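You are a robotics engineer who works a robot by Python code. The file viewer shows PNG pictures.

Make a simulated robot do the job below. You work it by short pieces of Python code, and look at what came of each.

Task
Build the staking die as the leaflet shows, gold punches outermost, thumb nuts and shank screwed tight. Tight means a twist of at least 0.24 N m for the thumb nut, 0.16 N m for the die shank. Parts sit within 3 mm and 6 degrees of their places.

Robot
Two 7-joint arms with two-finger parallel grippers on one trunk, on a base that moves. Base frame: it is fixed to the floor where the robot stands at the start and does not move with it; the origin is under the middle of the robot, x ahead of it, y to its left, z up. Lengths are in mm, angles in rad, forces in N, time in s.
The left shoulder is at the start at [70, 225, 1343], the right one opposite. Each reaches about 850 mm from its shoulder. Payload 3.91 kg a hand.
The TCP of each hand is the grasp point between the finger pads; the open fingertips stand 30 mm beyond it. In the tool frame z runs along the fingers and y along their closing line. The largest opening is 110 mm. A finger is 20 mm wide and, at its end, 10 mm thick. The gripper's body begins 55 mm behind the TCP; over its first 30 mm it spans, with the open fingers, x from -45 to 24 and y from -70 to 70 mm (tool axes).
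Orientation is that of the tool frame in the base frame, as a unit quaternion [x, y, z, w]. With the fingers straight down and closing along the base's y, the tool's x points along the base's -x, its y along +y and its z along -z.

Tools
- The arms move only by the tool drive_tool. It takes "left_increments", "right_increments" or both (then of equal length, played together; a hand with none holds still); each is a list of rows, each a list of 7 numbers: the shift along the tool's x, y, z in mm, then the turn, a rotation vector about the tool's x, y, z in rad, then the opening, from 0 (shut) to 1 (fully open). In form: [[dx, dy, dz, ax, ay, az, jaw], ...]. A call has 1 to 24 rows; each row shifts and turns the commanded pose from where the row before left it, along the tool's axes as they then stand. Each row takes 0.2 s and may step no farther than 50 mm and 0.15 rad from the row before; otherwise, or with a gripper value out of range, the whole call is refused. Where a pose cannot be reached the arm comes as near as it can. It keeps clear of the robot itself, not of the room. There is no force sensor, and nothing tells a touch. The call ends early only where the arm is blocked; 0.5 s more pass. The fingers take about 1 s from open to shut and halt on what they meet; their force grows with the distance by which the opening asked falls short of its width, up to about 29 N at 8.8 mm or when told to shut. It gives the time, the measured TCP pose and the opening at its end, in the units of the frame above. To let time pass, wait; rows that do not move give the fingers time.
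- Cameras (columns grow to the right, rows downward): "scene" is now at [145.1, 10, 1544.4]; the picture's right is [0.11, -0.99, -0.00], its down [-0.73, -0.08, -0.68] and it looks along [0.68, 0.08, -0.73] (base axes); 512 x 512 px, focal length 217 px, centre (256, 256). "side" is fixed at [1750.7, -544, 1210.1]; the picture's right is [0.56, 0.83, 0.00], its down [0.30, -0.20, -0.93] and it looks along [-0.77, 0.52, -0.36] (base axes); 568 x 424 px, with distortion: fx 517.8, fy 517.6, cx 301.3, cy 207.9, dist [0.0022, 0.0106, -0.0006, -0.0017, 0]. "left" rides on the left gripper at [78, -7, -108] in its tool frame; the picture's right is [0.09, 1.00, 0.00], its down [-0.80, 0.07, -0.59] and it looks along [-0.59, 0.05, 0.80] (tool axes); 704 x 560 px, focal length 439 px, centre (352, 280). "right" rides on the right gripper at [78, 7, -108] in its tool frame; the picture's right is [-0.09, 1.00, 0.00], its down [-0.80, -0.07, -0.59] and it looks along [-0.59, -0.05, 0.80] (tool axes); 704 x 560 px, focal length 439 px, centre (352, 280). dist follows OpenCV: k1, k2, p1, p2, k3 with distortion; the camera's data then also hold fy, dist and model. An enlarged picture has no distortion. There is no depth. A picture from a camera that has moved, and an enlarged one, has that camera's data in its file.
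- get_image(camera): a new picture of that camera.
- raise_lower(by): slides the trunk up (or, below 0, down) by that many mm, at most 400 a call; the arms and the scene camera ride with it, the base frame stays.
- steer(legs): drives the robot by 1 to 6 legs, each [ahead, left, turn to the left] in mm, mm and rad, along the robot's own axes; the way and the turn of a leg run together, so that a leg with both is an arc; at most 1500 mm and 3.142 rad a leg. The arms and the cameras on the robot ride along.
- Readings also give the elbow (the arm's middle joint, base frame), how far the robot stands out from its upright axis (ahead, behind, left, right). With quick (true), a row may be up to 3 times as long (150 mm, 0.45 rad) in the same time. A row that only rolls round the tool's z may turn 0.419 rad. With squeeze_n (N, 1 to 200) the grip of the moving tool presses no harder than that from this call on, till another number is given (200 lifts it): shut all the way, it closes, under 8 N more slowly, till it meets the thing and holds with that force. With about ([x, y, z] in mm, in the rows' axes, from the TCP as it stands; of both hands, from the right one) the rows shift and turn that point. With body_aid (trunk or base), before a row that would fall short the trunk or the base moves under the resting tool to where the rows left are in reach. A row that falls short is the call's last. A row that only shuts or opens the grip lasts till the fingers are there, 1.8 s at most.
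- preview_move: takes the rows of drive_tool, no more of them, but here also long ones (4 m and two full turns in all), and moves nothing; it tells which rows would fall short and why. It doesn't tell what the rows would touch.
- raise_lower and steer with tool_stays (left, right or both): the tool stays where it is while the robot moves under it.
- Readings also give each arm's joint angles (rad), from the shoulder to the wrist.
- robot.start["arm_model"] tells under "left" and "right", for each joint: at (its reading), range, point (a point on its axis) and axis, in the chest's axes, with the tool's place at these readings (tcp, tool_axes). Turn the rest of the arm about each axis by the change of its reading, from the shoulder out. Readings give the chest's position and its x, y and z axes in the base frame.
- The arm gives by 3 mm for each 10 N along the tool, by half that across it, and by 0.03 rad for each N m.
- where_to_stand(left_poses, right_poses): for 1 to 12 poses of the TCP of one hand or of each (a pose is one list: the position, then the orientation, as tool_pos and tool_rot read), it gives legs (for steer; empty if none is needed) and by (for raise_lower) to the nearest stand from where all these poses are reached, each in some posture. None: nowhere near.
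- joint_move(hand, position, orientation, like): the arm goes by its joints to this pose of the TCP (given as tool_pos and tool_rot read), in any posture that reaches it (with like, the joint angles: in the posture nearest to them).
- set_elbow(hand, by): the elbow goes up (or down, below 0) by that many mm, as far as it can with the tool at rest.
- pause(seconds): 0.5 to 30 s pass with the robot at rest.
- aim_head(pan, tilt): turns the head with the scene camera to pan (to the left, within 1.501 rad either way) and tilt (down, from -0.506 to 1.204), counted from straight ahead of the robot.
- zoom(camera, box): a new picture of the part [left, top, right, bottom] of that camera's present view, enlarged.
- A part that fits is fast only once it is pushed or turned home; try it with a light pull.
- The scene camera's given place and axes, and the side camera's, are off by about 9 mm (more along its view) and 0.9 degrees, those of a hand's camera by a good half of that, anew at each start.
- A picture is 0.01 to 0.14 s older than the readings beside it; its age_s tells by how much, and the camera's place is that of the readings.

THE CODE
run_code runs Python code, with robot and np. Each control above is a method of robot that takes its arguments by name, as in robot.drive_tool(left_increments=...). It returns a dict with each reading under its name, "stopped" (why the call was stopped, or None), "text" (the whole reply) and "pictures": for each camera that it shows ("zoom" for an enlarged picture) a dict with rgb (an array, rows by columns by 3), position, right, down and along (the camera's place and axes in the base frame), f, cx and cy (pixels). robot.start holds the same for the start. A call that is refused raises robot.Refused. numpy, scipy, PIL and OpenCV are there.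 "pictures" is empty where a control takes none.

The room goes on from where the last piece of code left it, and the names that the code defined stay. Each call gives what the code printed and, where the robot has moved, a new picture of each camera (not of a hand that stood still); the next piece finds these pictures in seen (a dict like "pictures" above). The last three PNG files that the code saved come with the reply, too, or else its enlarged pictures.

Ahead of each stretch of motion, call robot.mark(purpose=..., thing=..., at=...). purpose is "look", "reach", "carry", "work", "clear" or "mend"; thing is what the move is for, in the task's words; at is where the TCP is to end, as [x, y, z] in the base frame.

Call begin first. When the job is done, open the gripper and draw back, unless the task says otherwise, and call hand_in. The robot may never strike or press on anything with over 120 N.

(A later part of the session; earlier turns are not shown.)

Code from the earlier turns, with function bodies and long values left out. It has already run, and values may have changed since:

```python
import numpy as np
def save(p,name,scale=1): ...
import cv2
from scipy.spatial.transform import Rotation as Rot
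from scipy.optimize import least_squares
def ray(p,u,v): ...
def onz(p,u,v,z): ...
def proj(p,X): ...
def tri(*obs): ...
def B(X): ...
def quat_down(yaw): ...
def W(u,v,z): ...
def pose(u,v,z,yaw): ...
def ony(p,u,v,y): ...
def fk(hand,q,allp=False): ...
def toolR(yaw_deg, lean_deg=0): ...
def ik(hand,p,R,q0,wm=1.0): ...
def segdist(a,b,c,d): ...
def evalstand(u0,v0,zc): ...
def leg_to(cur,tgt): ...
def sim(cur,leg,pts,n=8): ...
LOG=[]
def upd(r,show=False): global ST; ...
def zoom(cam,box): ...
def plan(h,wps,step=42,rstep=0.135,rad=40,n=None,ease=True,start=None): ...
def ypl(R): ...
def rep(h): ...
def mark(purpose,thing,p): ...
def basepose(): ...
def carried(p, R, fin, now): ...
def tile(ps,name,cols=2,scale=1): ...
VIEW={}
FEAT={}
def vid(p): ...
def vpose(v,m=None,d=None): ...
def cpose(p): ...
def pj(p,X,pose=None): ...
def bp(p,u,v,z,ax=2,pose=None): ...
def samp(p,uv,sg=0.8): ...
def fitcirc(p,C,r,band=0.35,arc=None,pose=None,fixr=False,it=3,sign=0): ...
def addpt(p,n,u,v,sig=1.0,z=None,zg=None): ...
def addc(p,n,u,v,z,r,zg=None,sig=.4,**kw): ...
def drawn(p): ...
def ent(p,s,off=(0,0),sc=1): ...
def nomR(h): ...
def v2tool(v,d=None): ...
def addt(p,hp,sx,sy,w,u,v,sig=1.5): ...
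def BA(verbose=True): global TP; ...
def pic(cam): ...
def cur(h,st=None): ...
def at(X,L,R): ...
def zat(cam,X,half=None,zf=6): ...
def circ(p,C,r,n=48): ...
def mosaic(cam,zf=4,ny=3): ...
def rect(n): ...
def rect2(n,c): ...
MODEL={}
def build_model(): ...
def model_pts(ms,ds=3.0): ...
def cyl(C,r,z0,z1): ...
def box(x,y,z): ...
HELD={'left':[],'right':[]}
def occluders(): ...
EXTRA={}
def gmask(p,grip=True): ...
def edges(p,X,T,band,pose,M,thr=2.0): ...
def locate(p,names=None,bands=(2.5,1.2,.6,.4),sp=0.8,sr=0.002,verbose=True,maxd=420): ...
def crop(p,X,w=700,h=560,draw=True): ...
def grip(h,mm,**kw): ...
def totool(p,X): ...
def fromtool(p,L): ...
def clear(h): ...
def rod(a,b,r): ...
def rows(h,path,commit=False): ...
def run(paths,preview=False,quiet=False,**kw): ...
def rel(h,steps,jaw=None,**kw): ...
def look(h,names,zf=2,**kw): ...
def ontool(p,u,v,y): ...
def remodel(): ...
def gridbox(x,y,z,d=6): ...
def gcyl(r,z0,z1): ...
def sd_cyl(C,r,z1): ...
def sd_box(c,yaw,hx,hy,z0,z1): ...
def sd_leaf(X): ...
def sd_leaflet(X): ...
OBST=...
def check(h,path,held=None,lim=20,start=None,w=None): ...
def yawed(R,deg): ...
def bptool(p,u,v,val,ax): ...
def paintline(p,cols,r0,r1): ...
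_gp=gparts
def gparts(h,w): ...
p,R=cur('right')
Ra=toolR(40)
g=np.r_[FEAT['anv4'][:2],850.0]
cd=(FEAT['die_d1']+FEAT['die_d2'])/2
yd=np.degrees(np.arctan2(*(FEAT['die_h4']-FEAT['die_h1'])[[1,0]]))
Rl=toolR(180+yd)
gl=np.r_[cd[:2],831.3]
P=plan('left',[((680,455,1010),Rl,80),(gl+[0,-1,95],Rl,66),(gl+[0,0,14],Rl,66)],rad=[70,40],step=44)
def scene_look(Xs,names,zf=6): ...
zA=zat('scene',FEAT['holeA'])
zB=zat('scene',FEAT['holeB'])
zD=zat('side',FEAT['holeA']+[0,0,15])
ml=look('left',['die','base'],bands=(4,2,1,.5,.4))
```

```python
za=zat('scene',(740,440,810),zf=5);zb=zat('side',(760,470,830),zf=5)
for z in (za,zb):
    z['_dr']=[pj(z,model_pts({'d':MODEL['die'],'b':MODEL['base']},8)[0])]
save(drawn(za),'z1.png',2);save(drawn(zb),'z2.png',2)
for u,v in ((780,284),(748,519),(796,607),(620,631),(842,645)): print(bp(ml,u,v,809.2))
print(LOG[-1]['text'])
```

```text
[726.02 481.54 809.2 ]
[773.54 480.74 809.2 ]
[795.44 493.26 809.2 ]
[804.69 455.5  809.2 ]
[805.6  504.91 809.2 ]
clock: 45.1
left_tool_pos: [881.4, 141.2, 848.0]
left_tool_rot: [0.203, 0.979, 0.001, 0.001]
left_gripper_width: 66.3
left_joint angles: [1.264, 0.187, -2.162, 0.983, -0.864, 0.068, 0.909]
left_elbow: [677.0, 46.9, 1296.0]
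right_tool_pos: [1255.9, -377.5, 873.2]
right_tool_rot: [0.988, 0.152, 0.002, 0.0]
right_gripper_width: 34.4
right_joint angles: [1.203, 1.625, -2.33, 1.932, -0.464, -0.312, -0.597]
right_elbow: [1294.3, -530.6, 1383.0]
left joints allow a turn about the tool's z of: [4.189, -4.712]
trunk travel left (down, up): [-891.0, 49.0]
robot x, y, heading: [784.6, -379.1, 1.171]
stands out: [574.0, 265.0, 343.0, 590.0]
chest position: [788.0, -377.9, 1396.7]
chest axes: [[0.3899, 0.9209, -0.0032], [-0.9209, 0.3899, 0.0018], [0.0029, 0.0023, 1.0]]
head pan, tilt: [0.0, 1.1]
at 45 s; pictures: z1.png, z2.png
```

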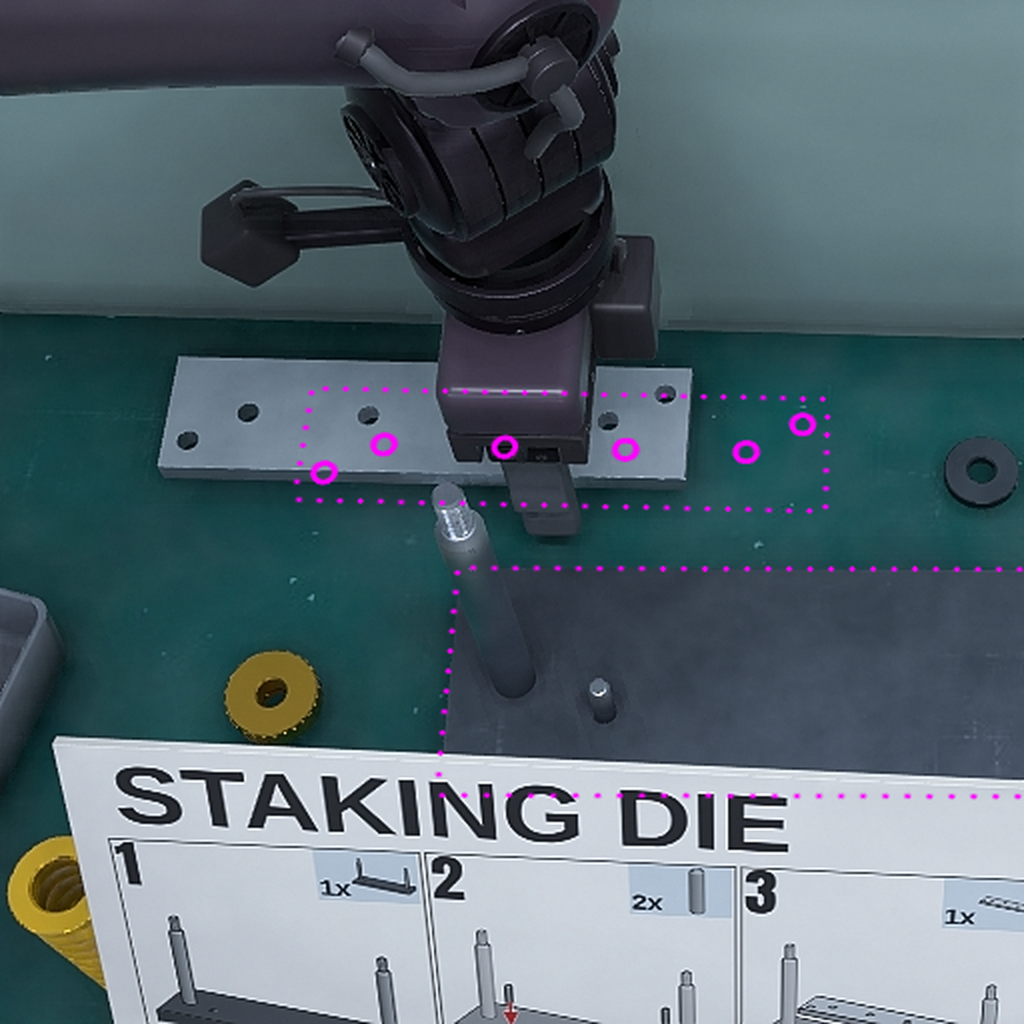

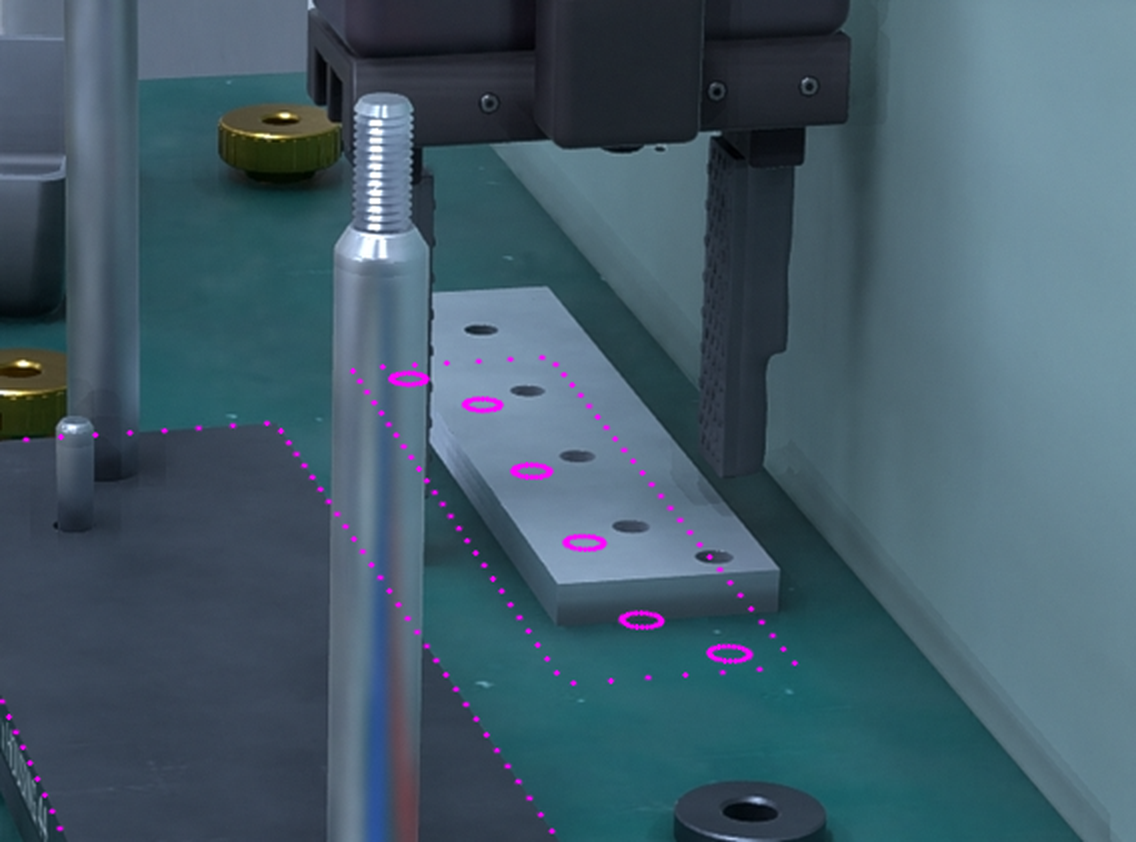

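```python
def platemodel(L,holes):
    return dict(poly=[np.array([a*L/2,b*25,0.]) for a,b in ((-1,-1),(1,-1),(1,1),(-1,1))],circ=[(np.array([x,y,0.]),r) for x,y,r in holes])
LOC={'die':platemodel(208,[(-94,-13,4.2),(-72,0,4.2),(-24,0,4.2),(24,0,4.2),(72,0,4.2),(94,13,4.2)]),
     'red':platemodel(296,[(-72,0,4.2),(-24,0,4.2),(24,0,4.2),(72,0,4.2),(-127.8,0,8.4),(127.8,0,8.4)]),
     'blue':platemodel(296,[(0,0,5.4),(-127.8,0,8.45),(127.8,0,8.45)])}
def Rz(d): return Rot.from_rotvec([0,0,np.radians(d)]).as_matrix()
def placed(m,c,R): return dict(poly=[c+R@x for x in m['poly']],circ=[(c+R@x,r) for x,r in m['circ']])
def fitobj(ps,m,c,R,sv=(3,3,.05,1e-4,1e-4,.02),bands=(3,1.5,.8,.5),masks=None):
    X0,T0,L=model_pts({'o':m});sv=np.array(sv,float);d=np.zeros(6);c=np.array(c,float)
    Ms=masks or [gmask(p) for p in ps]
    def tf(d): Q=Rot.from_rotvec(d[3:]).as_matrix()@R;return c+d[:3]+X0@Q.T,T0@Q.T
    for band in bands:
        X,T=tf(d);D=[]
        for p,M in zip(ps,Ms):
            i,E,n,dep=edges(p,X,T,band,cpose(p),M)
            if len(i)==0: continue
            cnt={l:(L[i]==l).sum() for l in set(L[i])};wt=np.array([min(1,np.sqrt(4/cnt[l])) for l in L[i]])
            D.append((p,i,E,n,wt/np.sqrt(.25+(0.1*p['f']/dep)**2),max(band/2.5,.15)*p['f']/dep,dep,cpose(p)))
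        def f(y):
            X=tf(y*sv)[0];out=[y]
            for p,i,E,n,w,cc,dep,po in D:
                e=((pj(p,X[i],po)-E)*n).sum(1);out.append(w*e/np.sqrt(1+(e/cc)**2))
            return np.concatenate(out)
        s=least_squares(f,d/sv);d=s.x*sv
    X=tf(d)[0];sd=np.sqrt(np.diag(np.linalg.inv(s.jac.T@s.jac)))*sv;Q=Rot.from_rotvec(d[3:]).as_matrix()@R
    for p,i,E,n,w,cc,dep,po in D:
        e=((pj(p,X[i],po)-E)*n).sum(1)*dep/p['f'];p['_dr']=p.get('_dr',[])+[pj(p,X[i],po)]
        print('  ',p['cam'],{str(l)[2:]:(int((L[i]==l).sum()),round(float(np.median(e[L[i]==l])),2)) for l in sorted(set(L[i])) if (L[i]==l).sum()>3})
    print('fit',c+d[:3],'rot xyz deg',np.degrees(Rot.from_matrix(Q).as_euler('xyz')),'sd',sd[:3],np.degrees(sd[3:]))
    return c+d[:3],Q
# check hole pattern of the model against the earlier measurement
Q=Rz(yd);print([(Q.T@(FEAT['die_'+k]-cd))[:2].round(2).tolist() for k in ('d1','h1','h2','h3','h4','d2')], (Rz(.21).T@(FEAT['holeB']-FEAT['holeA']))/2)
locate(ml,['base']);locate(za,['base','red'],maxd=2000,bands=(2,1,.7));za['_dr']=[]
cd,Qd=fitobj([ml],LOC['die'],(701.7,481.9,809.2),Rz(yd))
_=fitobj([za],LOC['die'],(701.7,481.9,809.2),Rz(yd))
print(cur('left')[0]); save(drawn(ml)[:760],'z1.png')
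```

```text
[[-93.94, -13.02], [-71.92, 0.0], [-24.0, 0.02], [23.99, 0.03], [71.95, 0.0], [93.94, 13.02]] [93.92 13.02  0.  ]
locate d [-0.28  1.06 -0.52] [0.94 0.45 0.78] sd [0.38 0.4  0.72] {'base.e2': (10, 0.01), 'base.e3': (16, 0.01)}
locate d [-0.15  0.03  0.02] [0.12 0.73 0.17] sd [0.72 0.73 0.78] {'base.e0': (27, 0.42), 'base.e2': (64, -0.04), 'base.e3': (24, 0.0)}
   left {'c3': (12, -0.04), 'c4': (24, 0.03), 'c5': (24, 0.02), 'e0': (32, 0.47), 'e1': (16, 0.06), 'e2': (31, 0.03)}
fit [701.41 481.62 809.19] rot xyz deg [-0.    0.   -0.94] sd [0.09 0.09 0.05] [0.01 0.01 0.08]
   scene {'c0': (24, 0.34), 'c1': (24, 0.31), 'c2': (24, 0.32), 'c3': (5, -1.5), 'c4': (23, 0.35), 'c5': (24, 0.28), 'e0': (62, -0.06), 'e1': (16, -0.06), 'e2': (51, -0.03), 'e3': (16, -0.03)}
fit [702.29 482.58 809.2 ] rot xyz deg [ 0.    0.   -0.88] sd [0.16 0.22 0.05] [0.01 0.01 0.18]
[757.94 469.77 845.64]
at 45 s; pictures: z1.png
```

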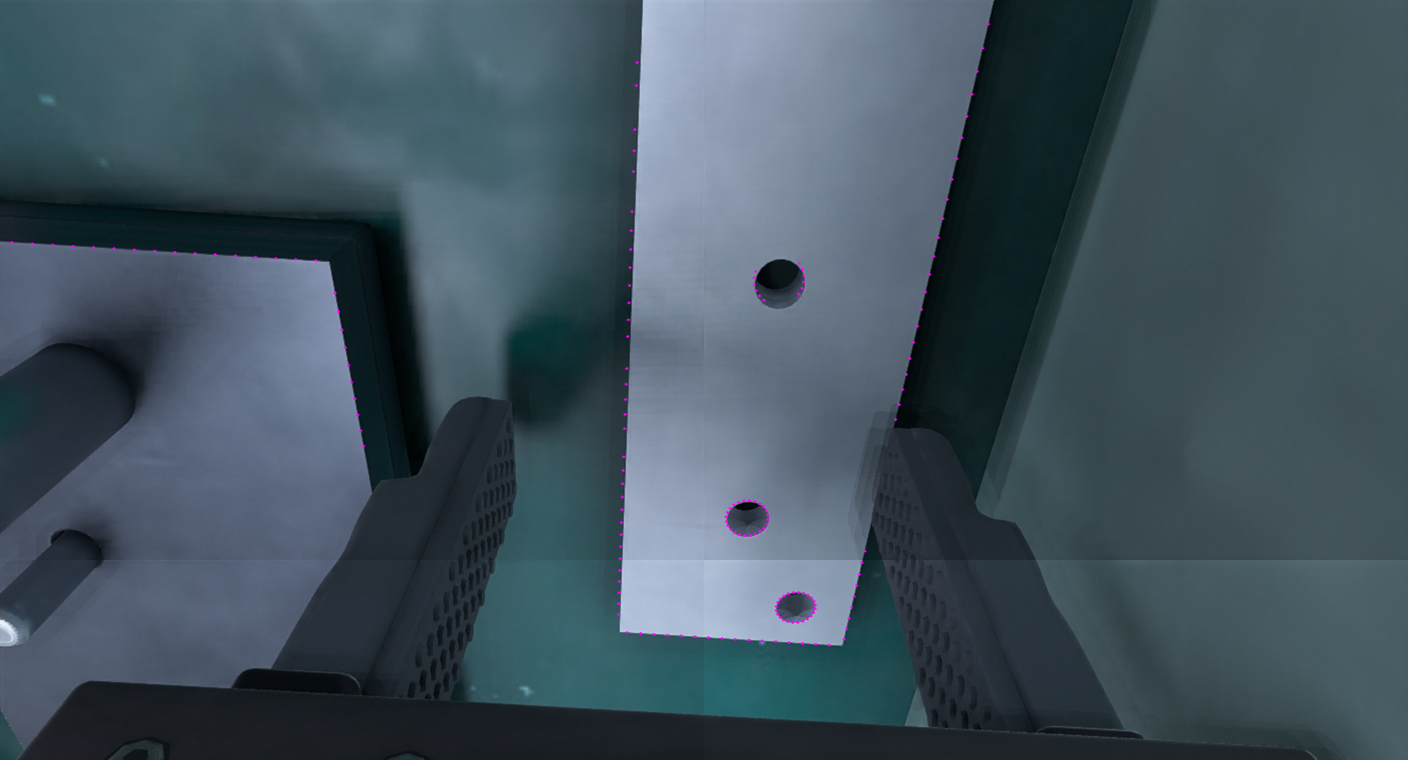

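```python
cd=np.array([702.2,482.3,809.2]);Qd=Rz(-.88);MODEL['die']=placed(LOC['die'],cd,Qd);OBST['die']=sd_box(cd,-.88,104,25,800,809.3)
locate(ml,['base','die']);p,R=cur('left');print(p,ypl(R))
Rl=toolR(180-.88);gl=np.array([cd[0],474.0,831.4])
P=plan('left',[(gl+[25,0,17],Rl,78),(gl+[0,0,17],Rl,78),(gl,Rl,78)],rad=[10,6],step=18)
check('left',P)
mark('reach','die plate',gl);run({'left':P})
ml=look('left',['die','base']);save(drawn(ml)[:760],'z1.png')
save(zat('side',(702,490,840),zf=6),'z2.png',2)
```

```text
locate d [-0.87  1.28  0.52] [ 2.17 -1.46  1.09] sd [0.21 0.29 0.18] {'base.e2': (10, 0.04), 'base.e3': (16, 0.04), 'die.c3': (24, -0.03), 'die.c4': (24, -0.01), 'die.c5': (24, -0.01), 'die.e0': (39, 0.11), 'die.e1': (16, 0.05), 'die.e2': (31, -0.01)}
[757.34 469.98 846.68] [179.3   -0.11   0.23]
5 rows; near: fing-table 1.7@4, body-wall 5.6@2, fing-die 5.7@3, fing-wall 7.6@2, fing-base 13.1@4, wrist-wall 15.6@2
left tcp [703.44 472.57 830.91] yaw,lean,roll [178.9    0.12  -0.43] w 78.0 elbow [ 579.  297. 1291.] q [ 1.26  0.27 -2.22  0.97 -0.79  0.12  0.84] chest z 1394.6 t 46.5
   off target [ 1.24 -1.43 -0.49]
locate d [-1.29  0.87  0.33] [1.19 0.89 0.53] sd [0.23 0.21 0.22] {'base.e3': (12, 0.01), 'die.c1': (13, -0.04), 'die.c2': (24, -0.04), 'die.c3': (24, -0.02), 'die.e0': (39, 0.02), 'die.e2': (40, -0.01)}
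  located tcp [702.15 473.44 831.24] [178.93   0.06  -0.37]
at 47 s; pictures: scene, left, side, z1.png, z2.png
```

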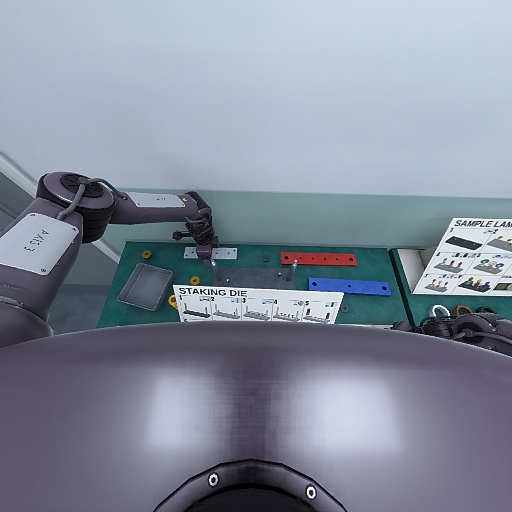

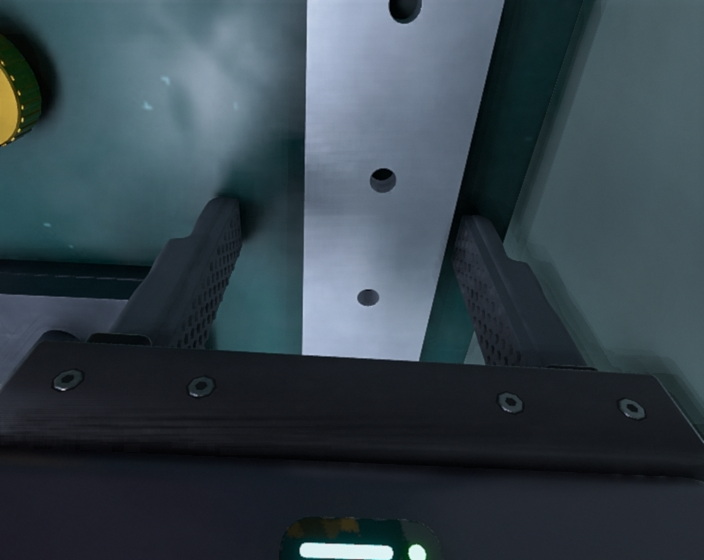

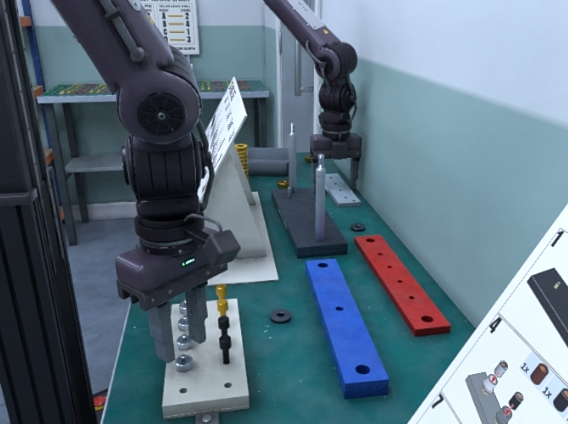

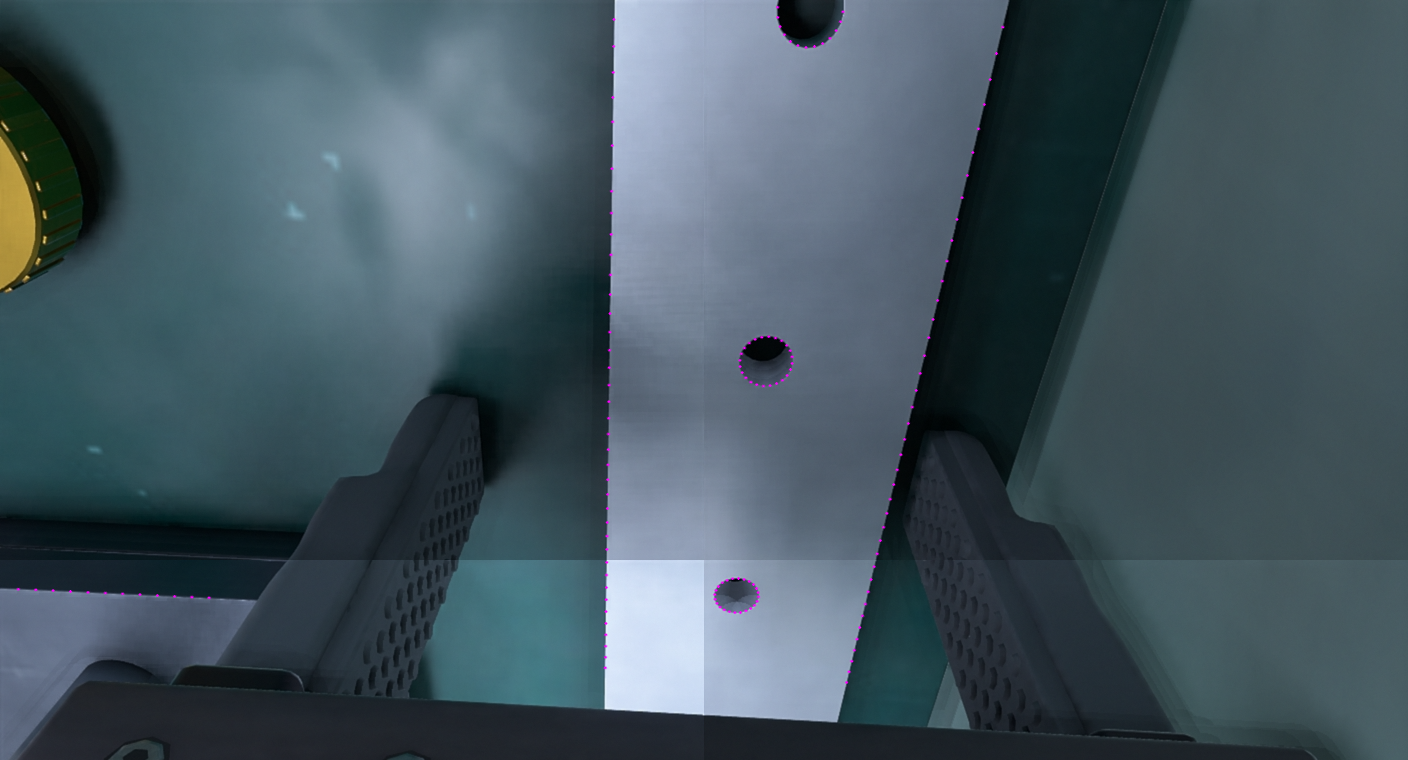

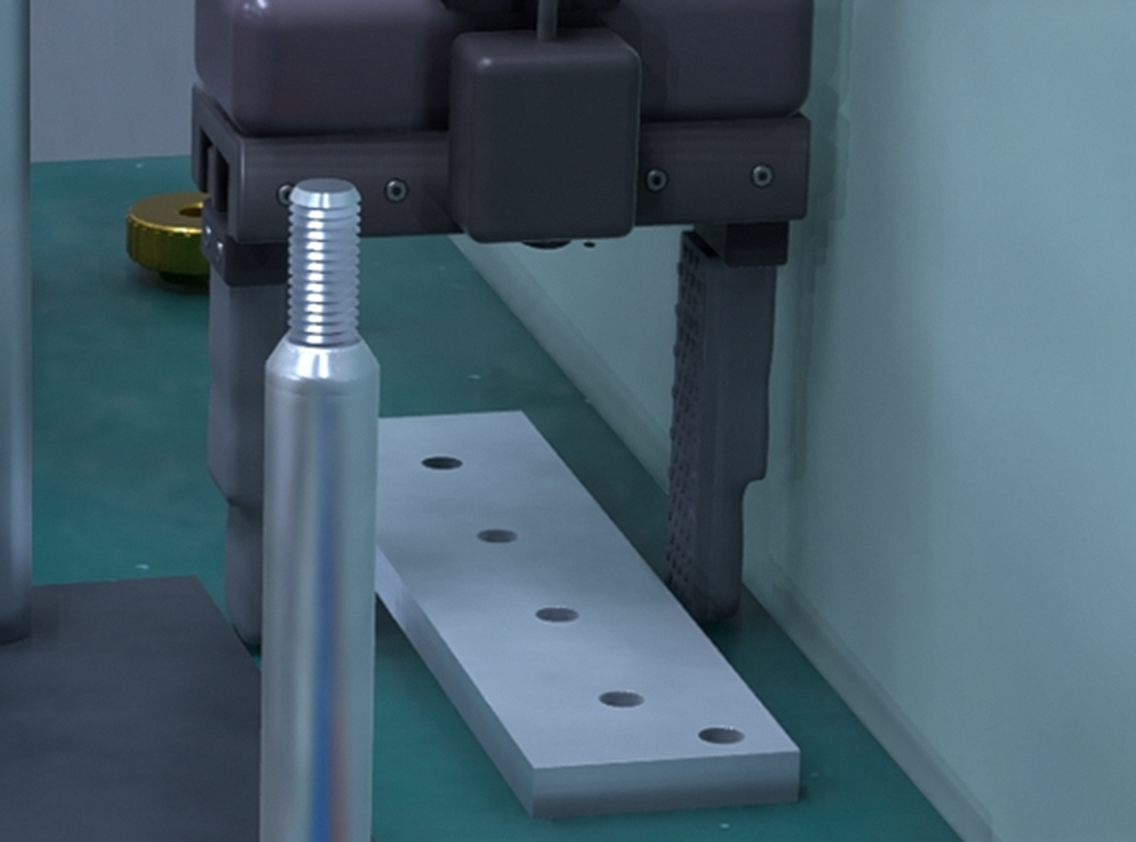

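```python
grip('left',0)
def inhand(h,m,c,R,zf=2,sv=(1.5,1.5,.7,.01,.01,.02),pose=None,**kw):
    """fit a held plate in the tool frame; c,R = first guess in the tool frame"""
    p=pose or mosaic(h,zf,{2:2,4:3}[zf]);v=VIEW[vid(p)];t,Rt=v2tool(v,v['d']);keep=HELD[h];HELD[h]=[];M=gmask(p);HELD[h]=keep
    cc,Q=fitobj([p],m,t+Rt@np.array(c),Rt@R,sv=sv,masks=[M],**kw);cl,Ql=Rt.T@(cc-t),Rt.T@Q
    print('in hand',cl,'rot',np.degrees(Rot.from_matrix(Ql@np.diag([1,-1,-1.]).T if Ql[0,0]>0 else Ql@np.diag([-1,1,-1.]).T).as_rotvec()));return cl,Ql,p
cl,Ql,mp=inhand('left',LOC['die'],(0,0,22),np.diag([-1,1,-1.]));save(drawn(mp)[:760],'z1.png');rep('left')
```

```text
left width 49.6 t 47.8
   left {'c1': (11, -0.03), 'c2': (24, -0.04), 'c3': (24, -0.02), 'e0': (28, 0.02), 'e2': (29, -0.02)}
fit [702.95 472.51 810.13] rot xyz deg [-0.02 -0.12 -1.05] sd [0.08 0.05 0.16] [0.48 0.21 0.06]
in hand [ 0.2  -0.13 22.76] rot [-0.22 -0.1  -0.01]
left tcp [703.15 472.73 832.89] yaw,lean,roll [178.93   0.01  -0.24] w 49.6 elbow [ 580.  298. 1293.] q [ 1.26  0.27 -2.22  0.97 -0.8   0.12  0.84] chest z 1394.6 t 47.8
at 48 s; pictures: scene, left, side, z1.png
```

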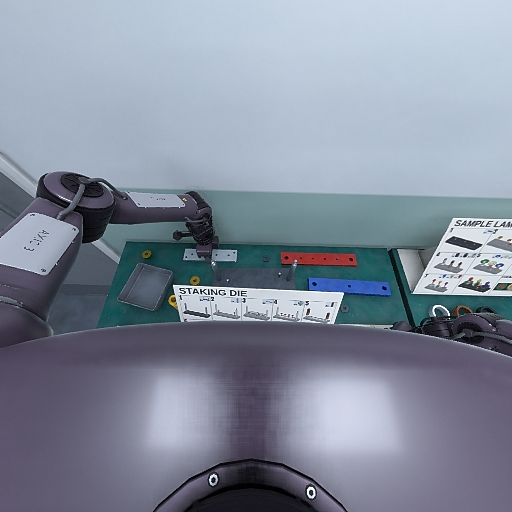

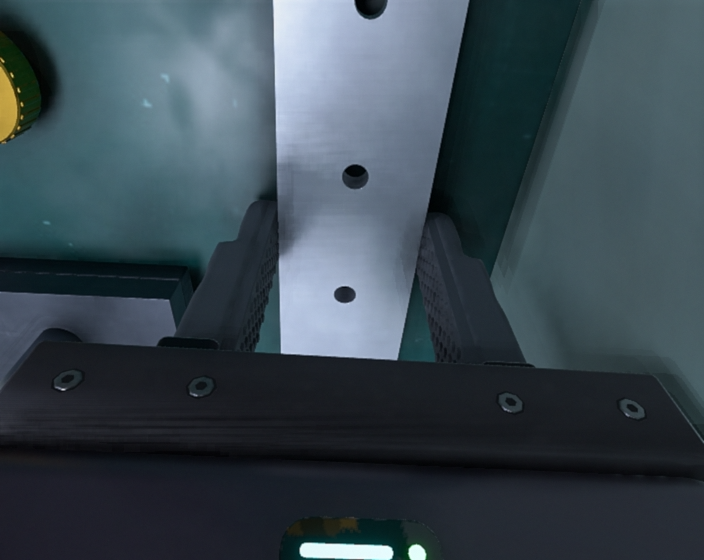

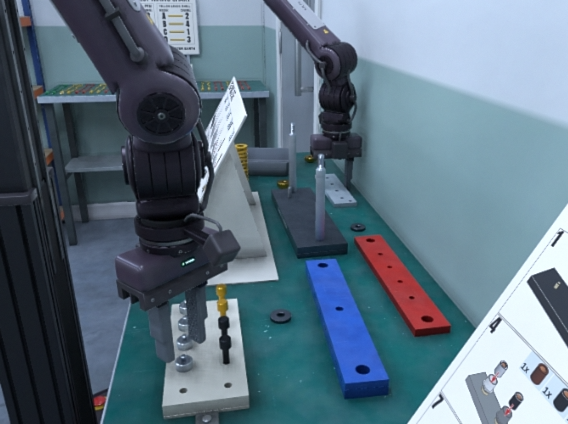

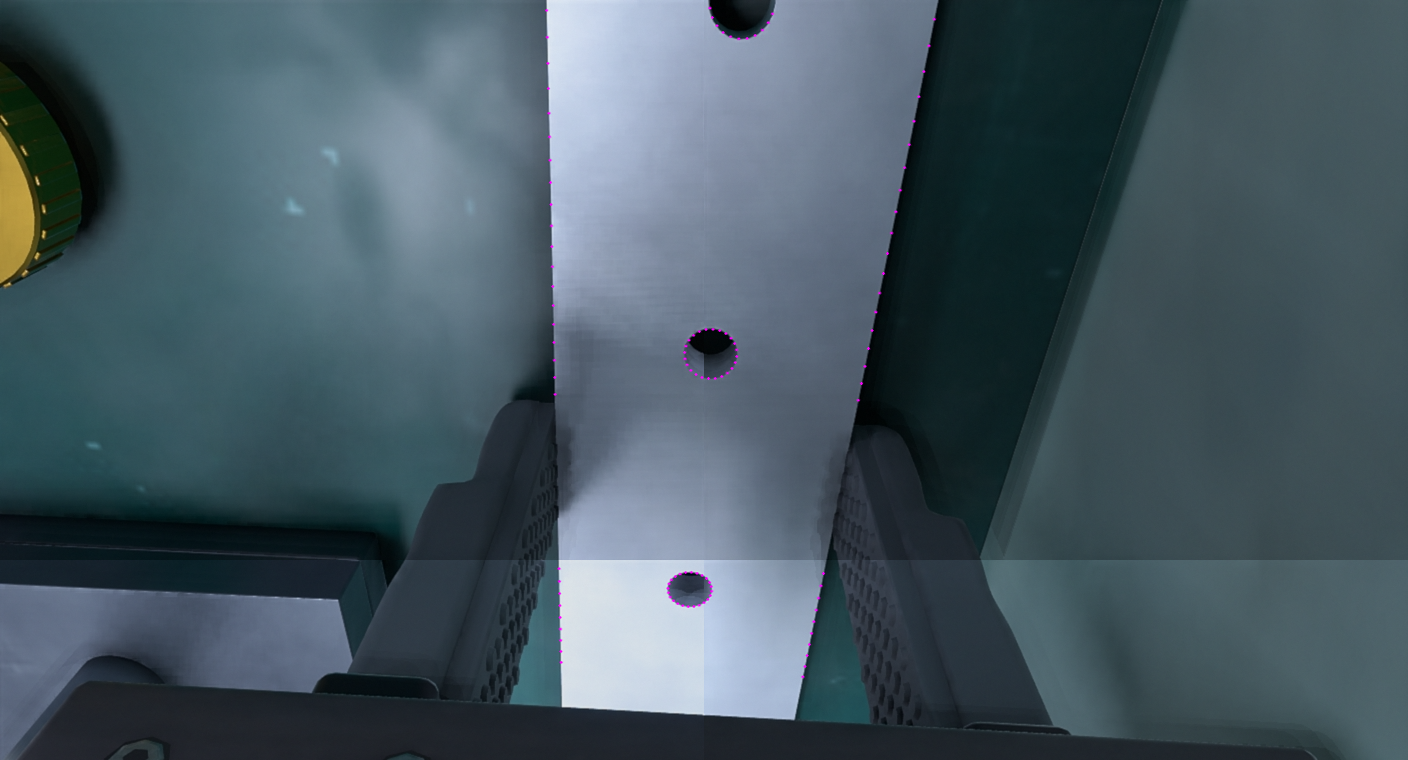

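```python
def plateheld(m,cl,Ql,th_):
    L=m['poly'][1][0];return cl+gridbox((-L,L),(-25,25),(-th_,0),6)@Ql.T
HELD['left']=[plateheld(LOC['die'],cl,Ql,9.6)];del OBST['die'];del MODEL['die']
CB=(FEAT['holeA']+FEAT['holeB'])/2;YB=0.21;print(CB)
Rl=Rz(YB)@Ql.T;hov=at(np.r_[CB[:2],845.6+6+9.5],cl,Rl);print(hov,ypl(Rl))
p,R=cur('left')
P=plan('left',[(p+[0,-4,40],R),((800,455,900),Rl),((876,440,900),Rl),((hov[0],hov[1]+8,897),Rl),(hov,Rl)],rad=[20,30,25,8],step=32)
check('left',P,HELD['left'][0]);run({'left':P},preview=True)
mark('carry','die plate',hov-[0,0,30.7]);run({'left':P});clear('left')
cl,Ql,mp=inhand('left',LOC['die'],cl,Ql);locate(mp,['base','red'],bands=(3.5,2,1,.5,.4));save(drawn(mp)[:760],'z1.png')
t,R=cur('left');print('plate centre',t+R@cl-CB,'rot',np.degrees(Rot.from_matrix(R@Ql).as_euler('xyz')))
za=zat('scene',(875,380,850),zf=6);save(za,'z2.png',2);zb=zat('side',(875,367,850),zf=6);save(zb,'z3.png',2)
```

```text
[875.73 366.96 820.94]
[875.97 367.19 883.86] [-179.8    -0.1    -0.22]
10 rows; near: held-dowB 5.5@9, held-dowA 5.5@9, held-table 6.5@0, body-wall 7.2@0, fing-table 9.0@0, held-postB 15.2@8, held-postA 15.8@9, wrist-wall 16.4@0
10 rows: every row is in reach
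left tcp [876.48 368.88 881.87] yaw,lean,roll [179.9   -0.07  -0.3 ] w 49.6 elbow [ 643.  311. 1304.] q [ 1.3   0.07 -2.09  1.32 -0.99 -0.13  1.28] chest z 1395.5 t 50.3
   off target [ 0.51  1.7  -1.99]
left axis-to-leaflet: upper 252 fore 154 wrist 120 wrist5 [ 875.  375. 1150.]
   left {'c1': (11, -0.02), 'c2': (24, -0.04), 'c3': (24, -0.0), 'e0': (28, 0.01), 'e2': (29, -0.01)}
fit [876.28 368.62 859.02] rot xyz deg [ 0.04 -0.07 -0.09] sd [0.08 0.05 0.16] [0.48 0.21 0.06]
in hand [ 0.17 -0.15 22.85] rot [-0.34 -0.13 -0.  ]
locate d [ 0.   -0.07  0.86] [-0.05 -0.04 -0.02] sd [0.8  0.34 0.22] {'base.e0': (26, 0.01), 'base.e2': (27, 0.01)}
plate centre [ 0.55  1.58 38.94] rot [ 0.04 -0.07 -0.09]
at 50 s; pictures: scene, left, side, z1.png, z2.png, z3.png
```

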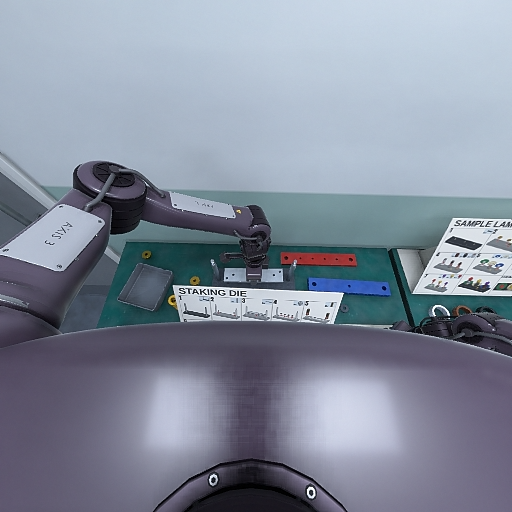

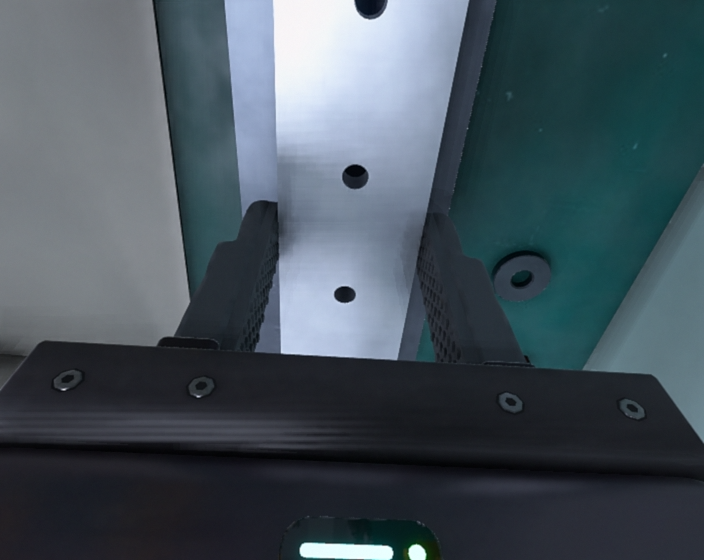

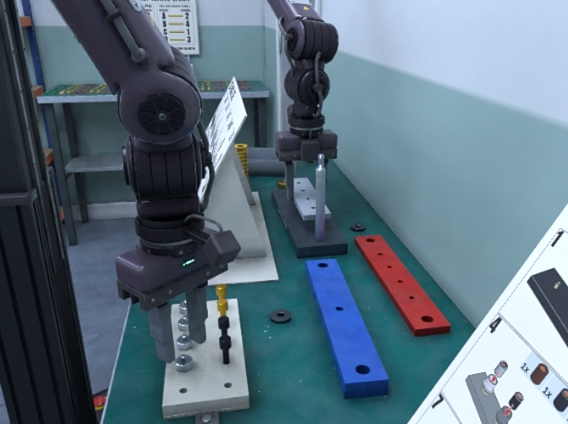

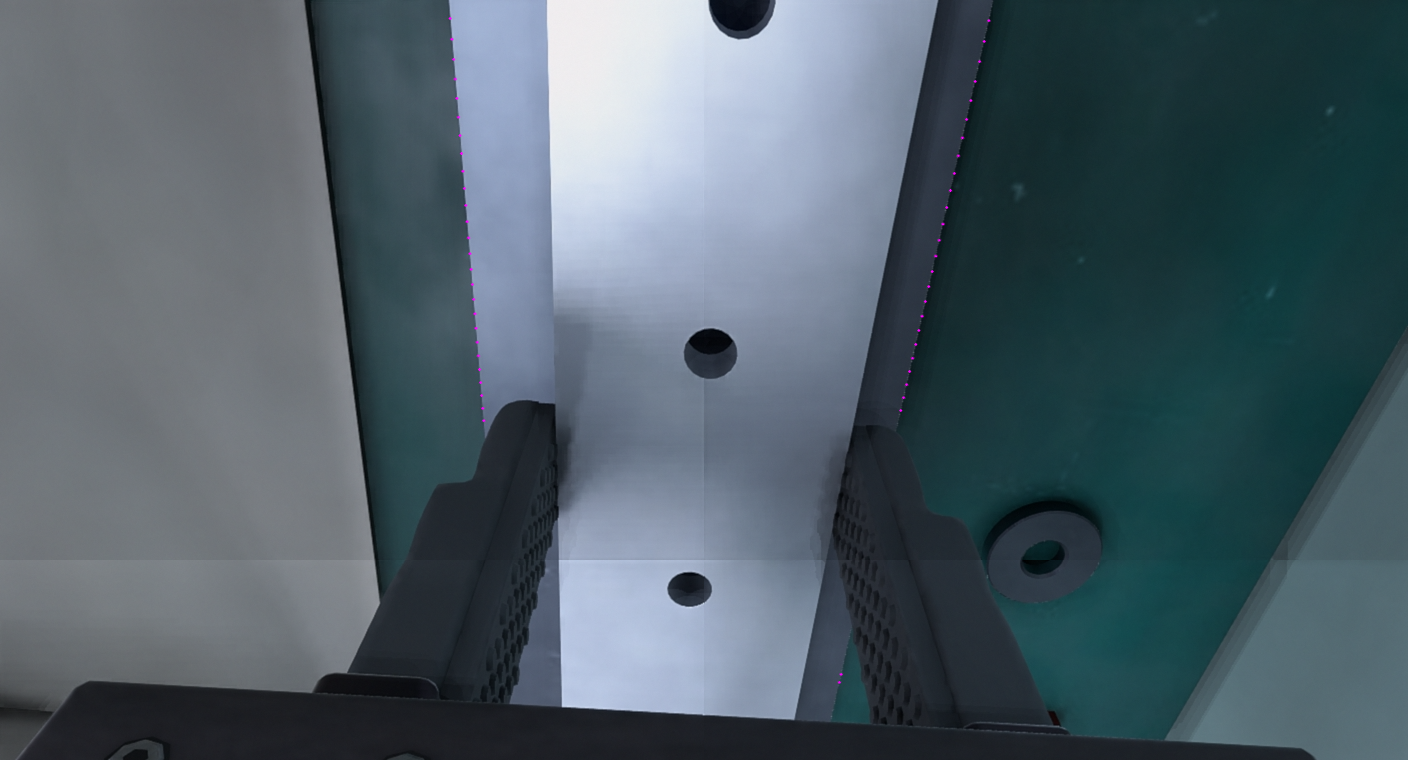

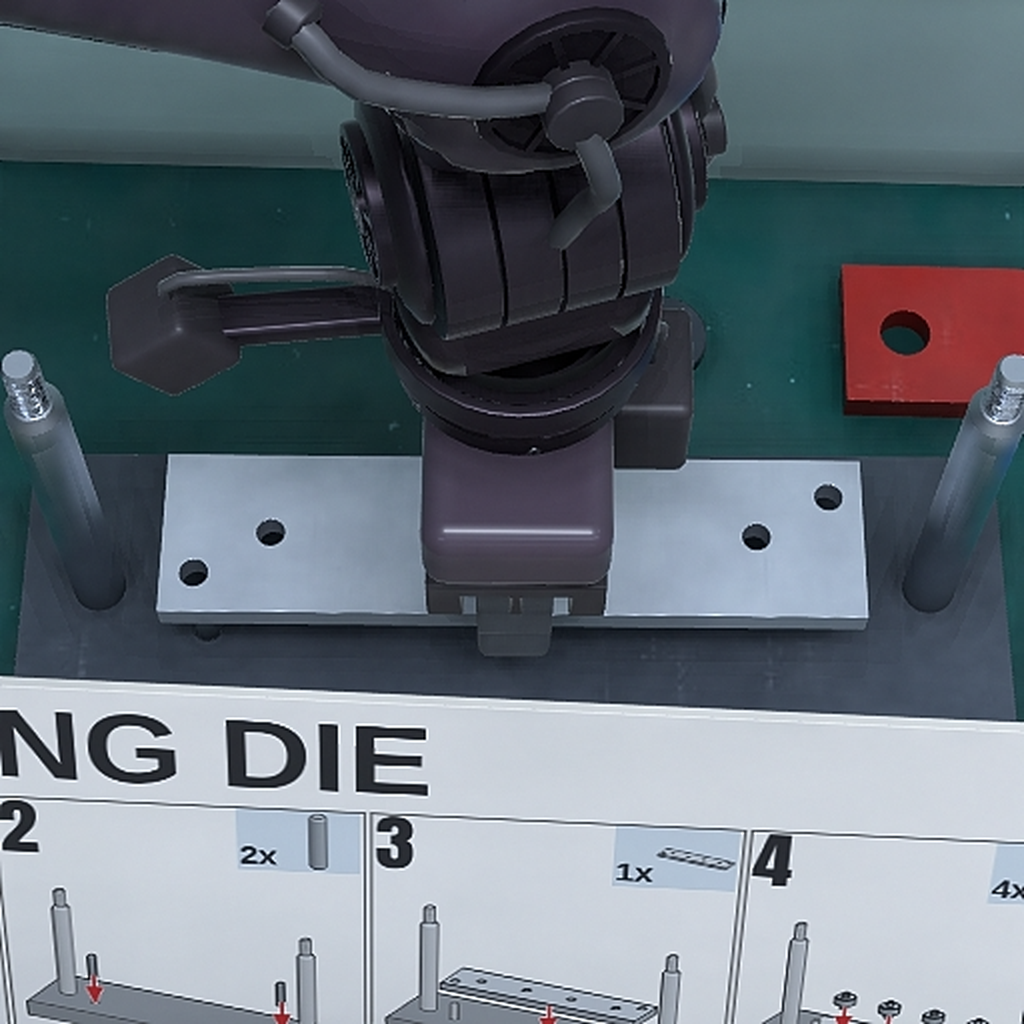

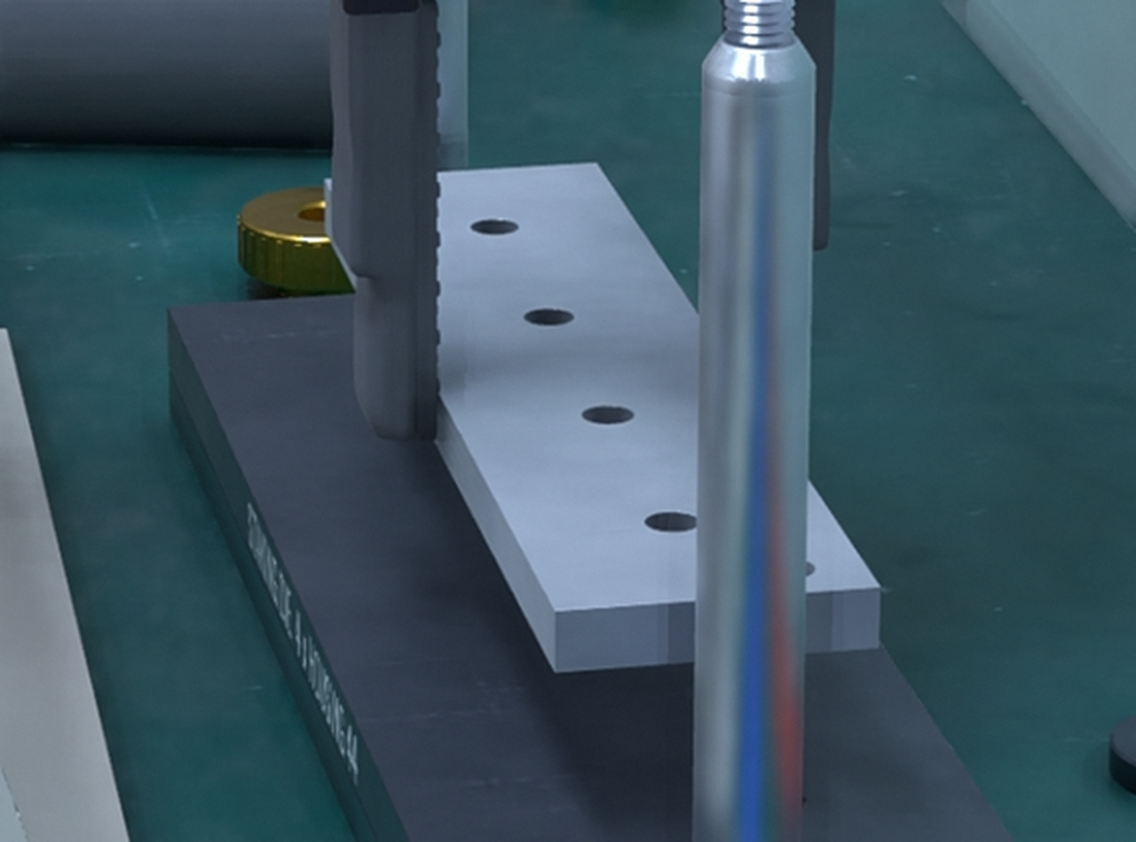

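```python
t,R=cur('left');pw=t+HELD['left'][0]@R.T
EXTRA['tmp']=pw;EXTRA['tmp2']=t+np.vstack([box((-45,24),(-56,56),(-305,-55)),box((-12,12),(-40,40),(-55,30))])@R.T
MODEL['posts']=dict(circ=[(FEAT['postA'],4.0),(FEAT['postB'],4.0)])
_oc=occluders
def occluders(): return [cyl(FEAT[n],9,821,950) for n in ('postA','postB')]+_oc()[2:]
locate(za,['base','red','posts'],maxd=2000,bands=(2,1,.7))
del EXTRA['tmp'];EXTRA.pop('dowA');EXTRA.pop('dowB')
c2,Q2=fitobj([za,zb],LOC['die'],t+R@cl,R@Ql,sv=(2,2,1.5,.005,.005,.01));print(c2-CB)
del EXTRA['tmp2']
save(drawn(za),'z1.png',2);save(drawn(zb),'z2.png',2)
zw=zat('left',FEAT['wash1']);print(fitcirc(zw,FEAT['wash1'],14.3,band=.15),FEAT['wash1']);save(drawn(zw),'z3.png')
```

```text
locate d [-0.18  0.16 -0.24] [0.12 0.59 0.44] sd [0.69 0.6  0.54] {'base.e0': (43, 0.09), 'base.e1': (20, -0.05), 'base.e2': (31, 0.04), 'base.e3': (21, 0.01), 'posts.c0': (16, 0.24), 'posts.c1': (11, 0.58), 'red.c4': (24, 0.28), 'red.e0': (12, -0.14), 'red.e2': (18, -0.12), 'red.e3': (16, -0.4)}
   scene {'c0': (24, 0.13), 'c1': (24, 0.15), 'c2': (4, 0.26), 'c4': (24, 0.18), 'c5': (24, 0.16), 'e0': (42, -0.04), 'e1': (16, 0.06), 'e2': (38, 0.01), 'e3': (16, -0.03)}
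   side {'c4': (17, 0.05), 'e0': (23, 0.03), 'e1': (10, -0.05), 'e2': (13, -0.02)}
fit [874.96 368.79 859.58] rot xyz deg [ 0.04  0.04 -0.17] sd [0.11 0.16 0.3 ] [0.18 0.18 0.1 ]
[-0.78  1.83 38.64]
(array([925.3 , 463.13, 804.88]), np.float64(14.979071638647756), np.float64(0.06747707057340657)) [924.03 463.1  804.88]
at 50 s; pictures: z1.png, z2.png, z3.png
```

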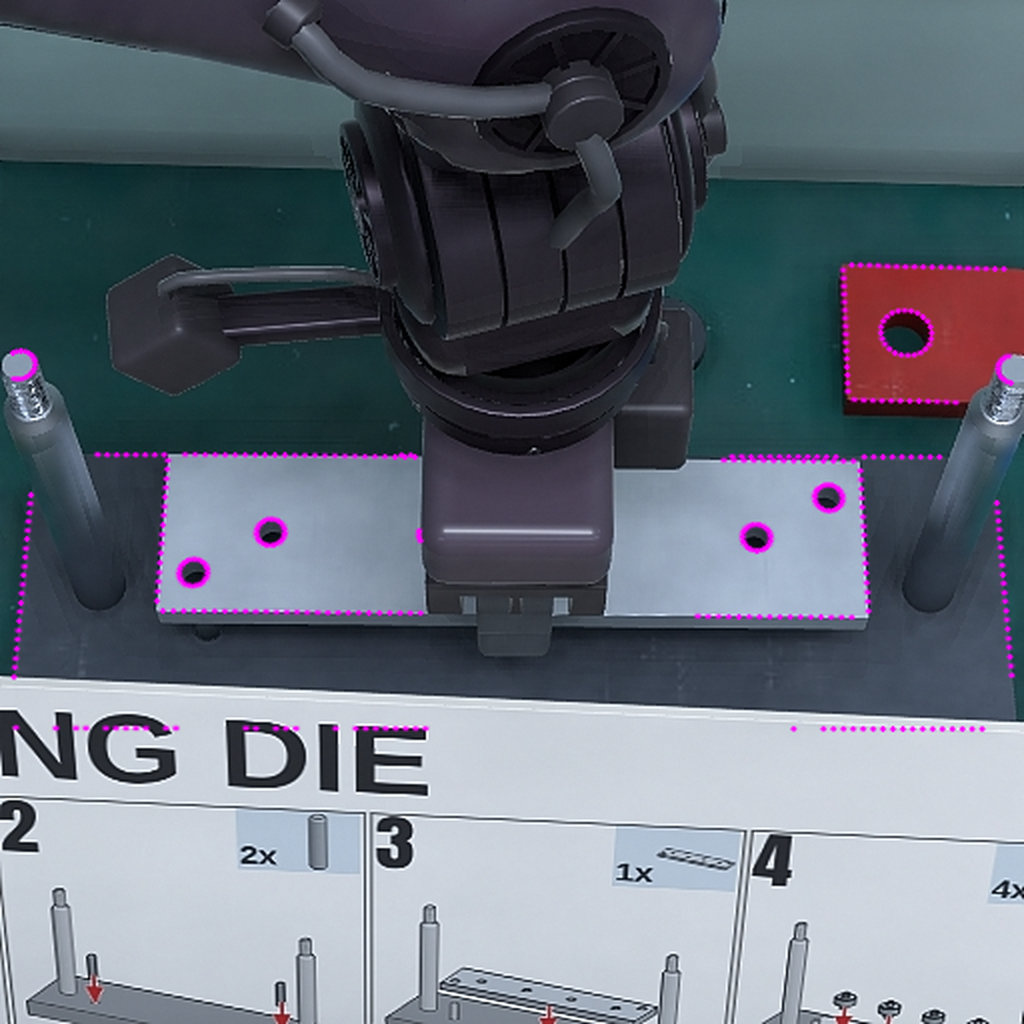

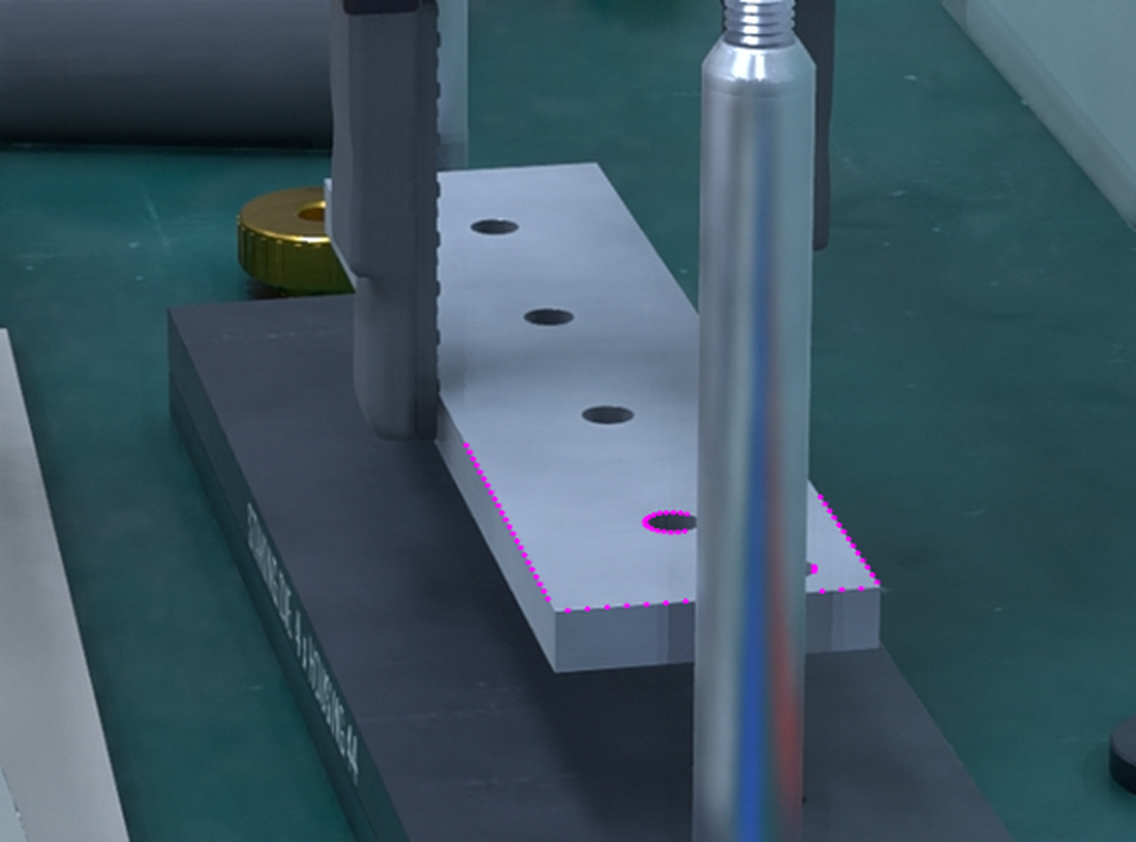

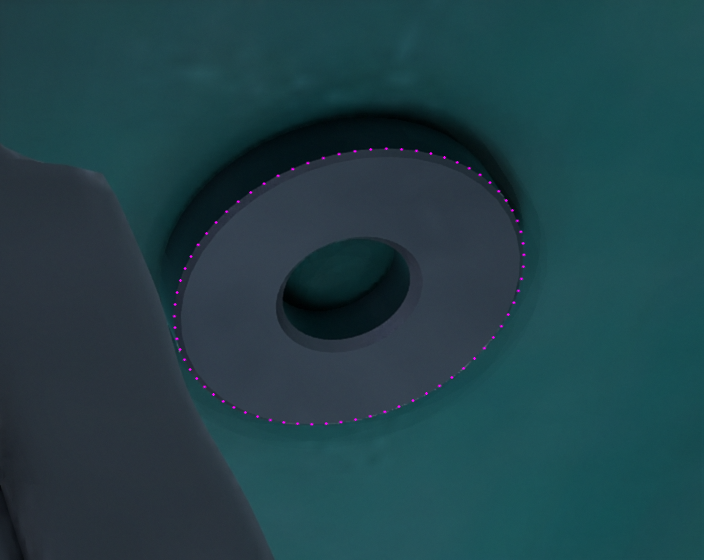

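```python
t,R=cur('left');c=np.array([0.55,-1.6]);R2=yawed(R,0.3)
mark('carry','die plate',t+[c[0],c[1],-29.3])
run({'left':[(t+[*c,dz],R2,0) for dz in (-1,-3,-6,-10)]})
cl2,Ql2,mp=inhand('left',LOC['die'],cl,Ql);locate(mp,['base'])
t,R=cur('left');print('plate centre',t+R@cl2-CB,'rot',np.degrees(Rot.from_matrix(R@Ql2).as_euler('xyz')))
za=zat('scene',(875,380,850),zf=6);save(za,'z2.png',2)
```

```text
left tcp [877.   366.92 872.6 ] yaw,lean,roll [-179.61   -0.11   -0.46] w 49.6 elbow [ 645.  304. 1301.] q [ 1.28  0.06 -2.09  1.29 -0.98 -0.14  1.28] chest z 1395.5 t 51.5
   off target [-0.03 -0.29 -0.13]
   left {'c1': (11, -0.02), 'c2': (24, -0.04), 'c3': (24, -0.01), 'e0': (28, 0.01), 'e2': (29, -0.01)}
fit [876.78 366.58 849.76] rot xyz deg [-0.03 -0.05  0.39] sd [0.08 0.05 0.16] [0.48 0.21 0.06]
in hand [ 0.18 -0.15 22.84] rot [-0.42 -0.16 -0.  ]
locate d [ 0.   -0.26  0.41] [-0.25  0.11 -0.05] sd [0.8  0.33 0.2 ] {'base.e0': (25, 0.0), 'base.e2': (26, 0.01)}
plate centre [ 1.05 -0.64 29.23] rot [-0.05 -0.04  0.39]
at 52 s; pictures: scene, left, side, z2.png
```

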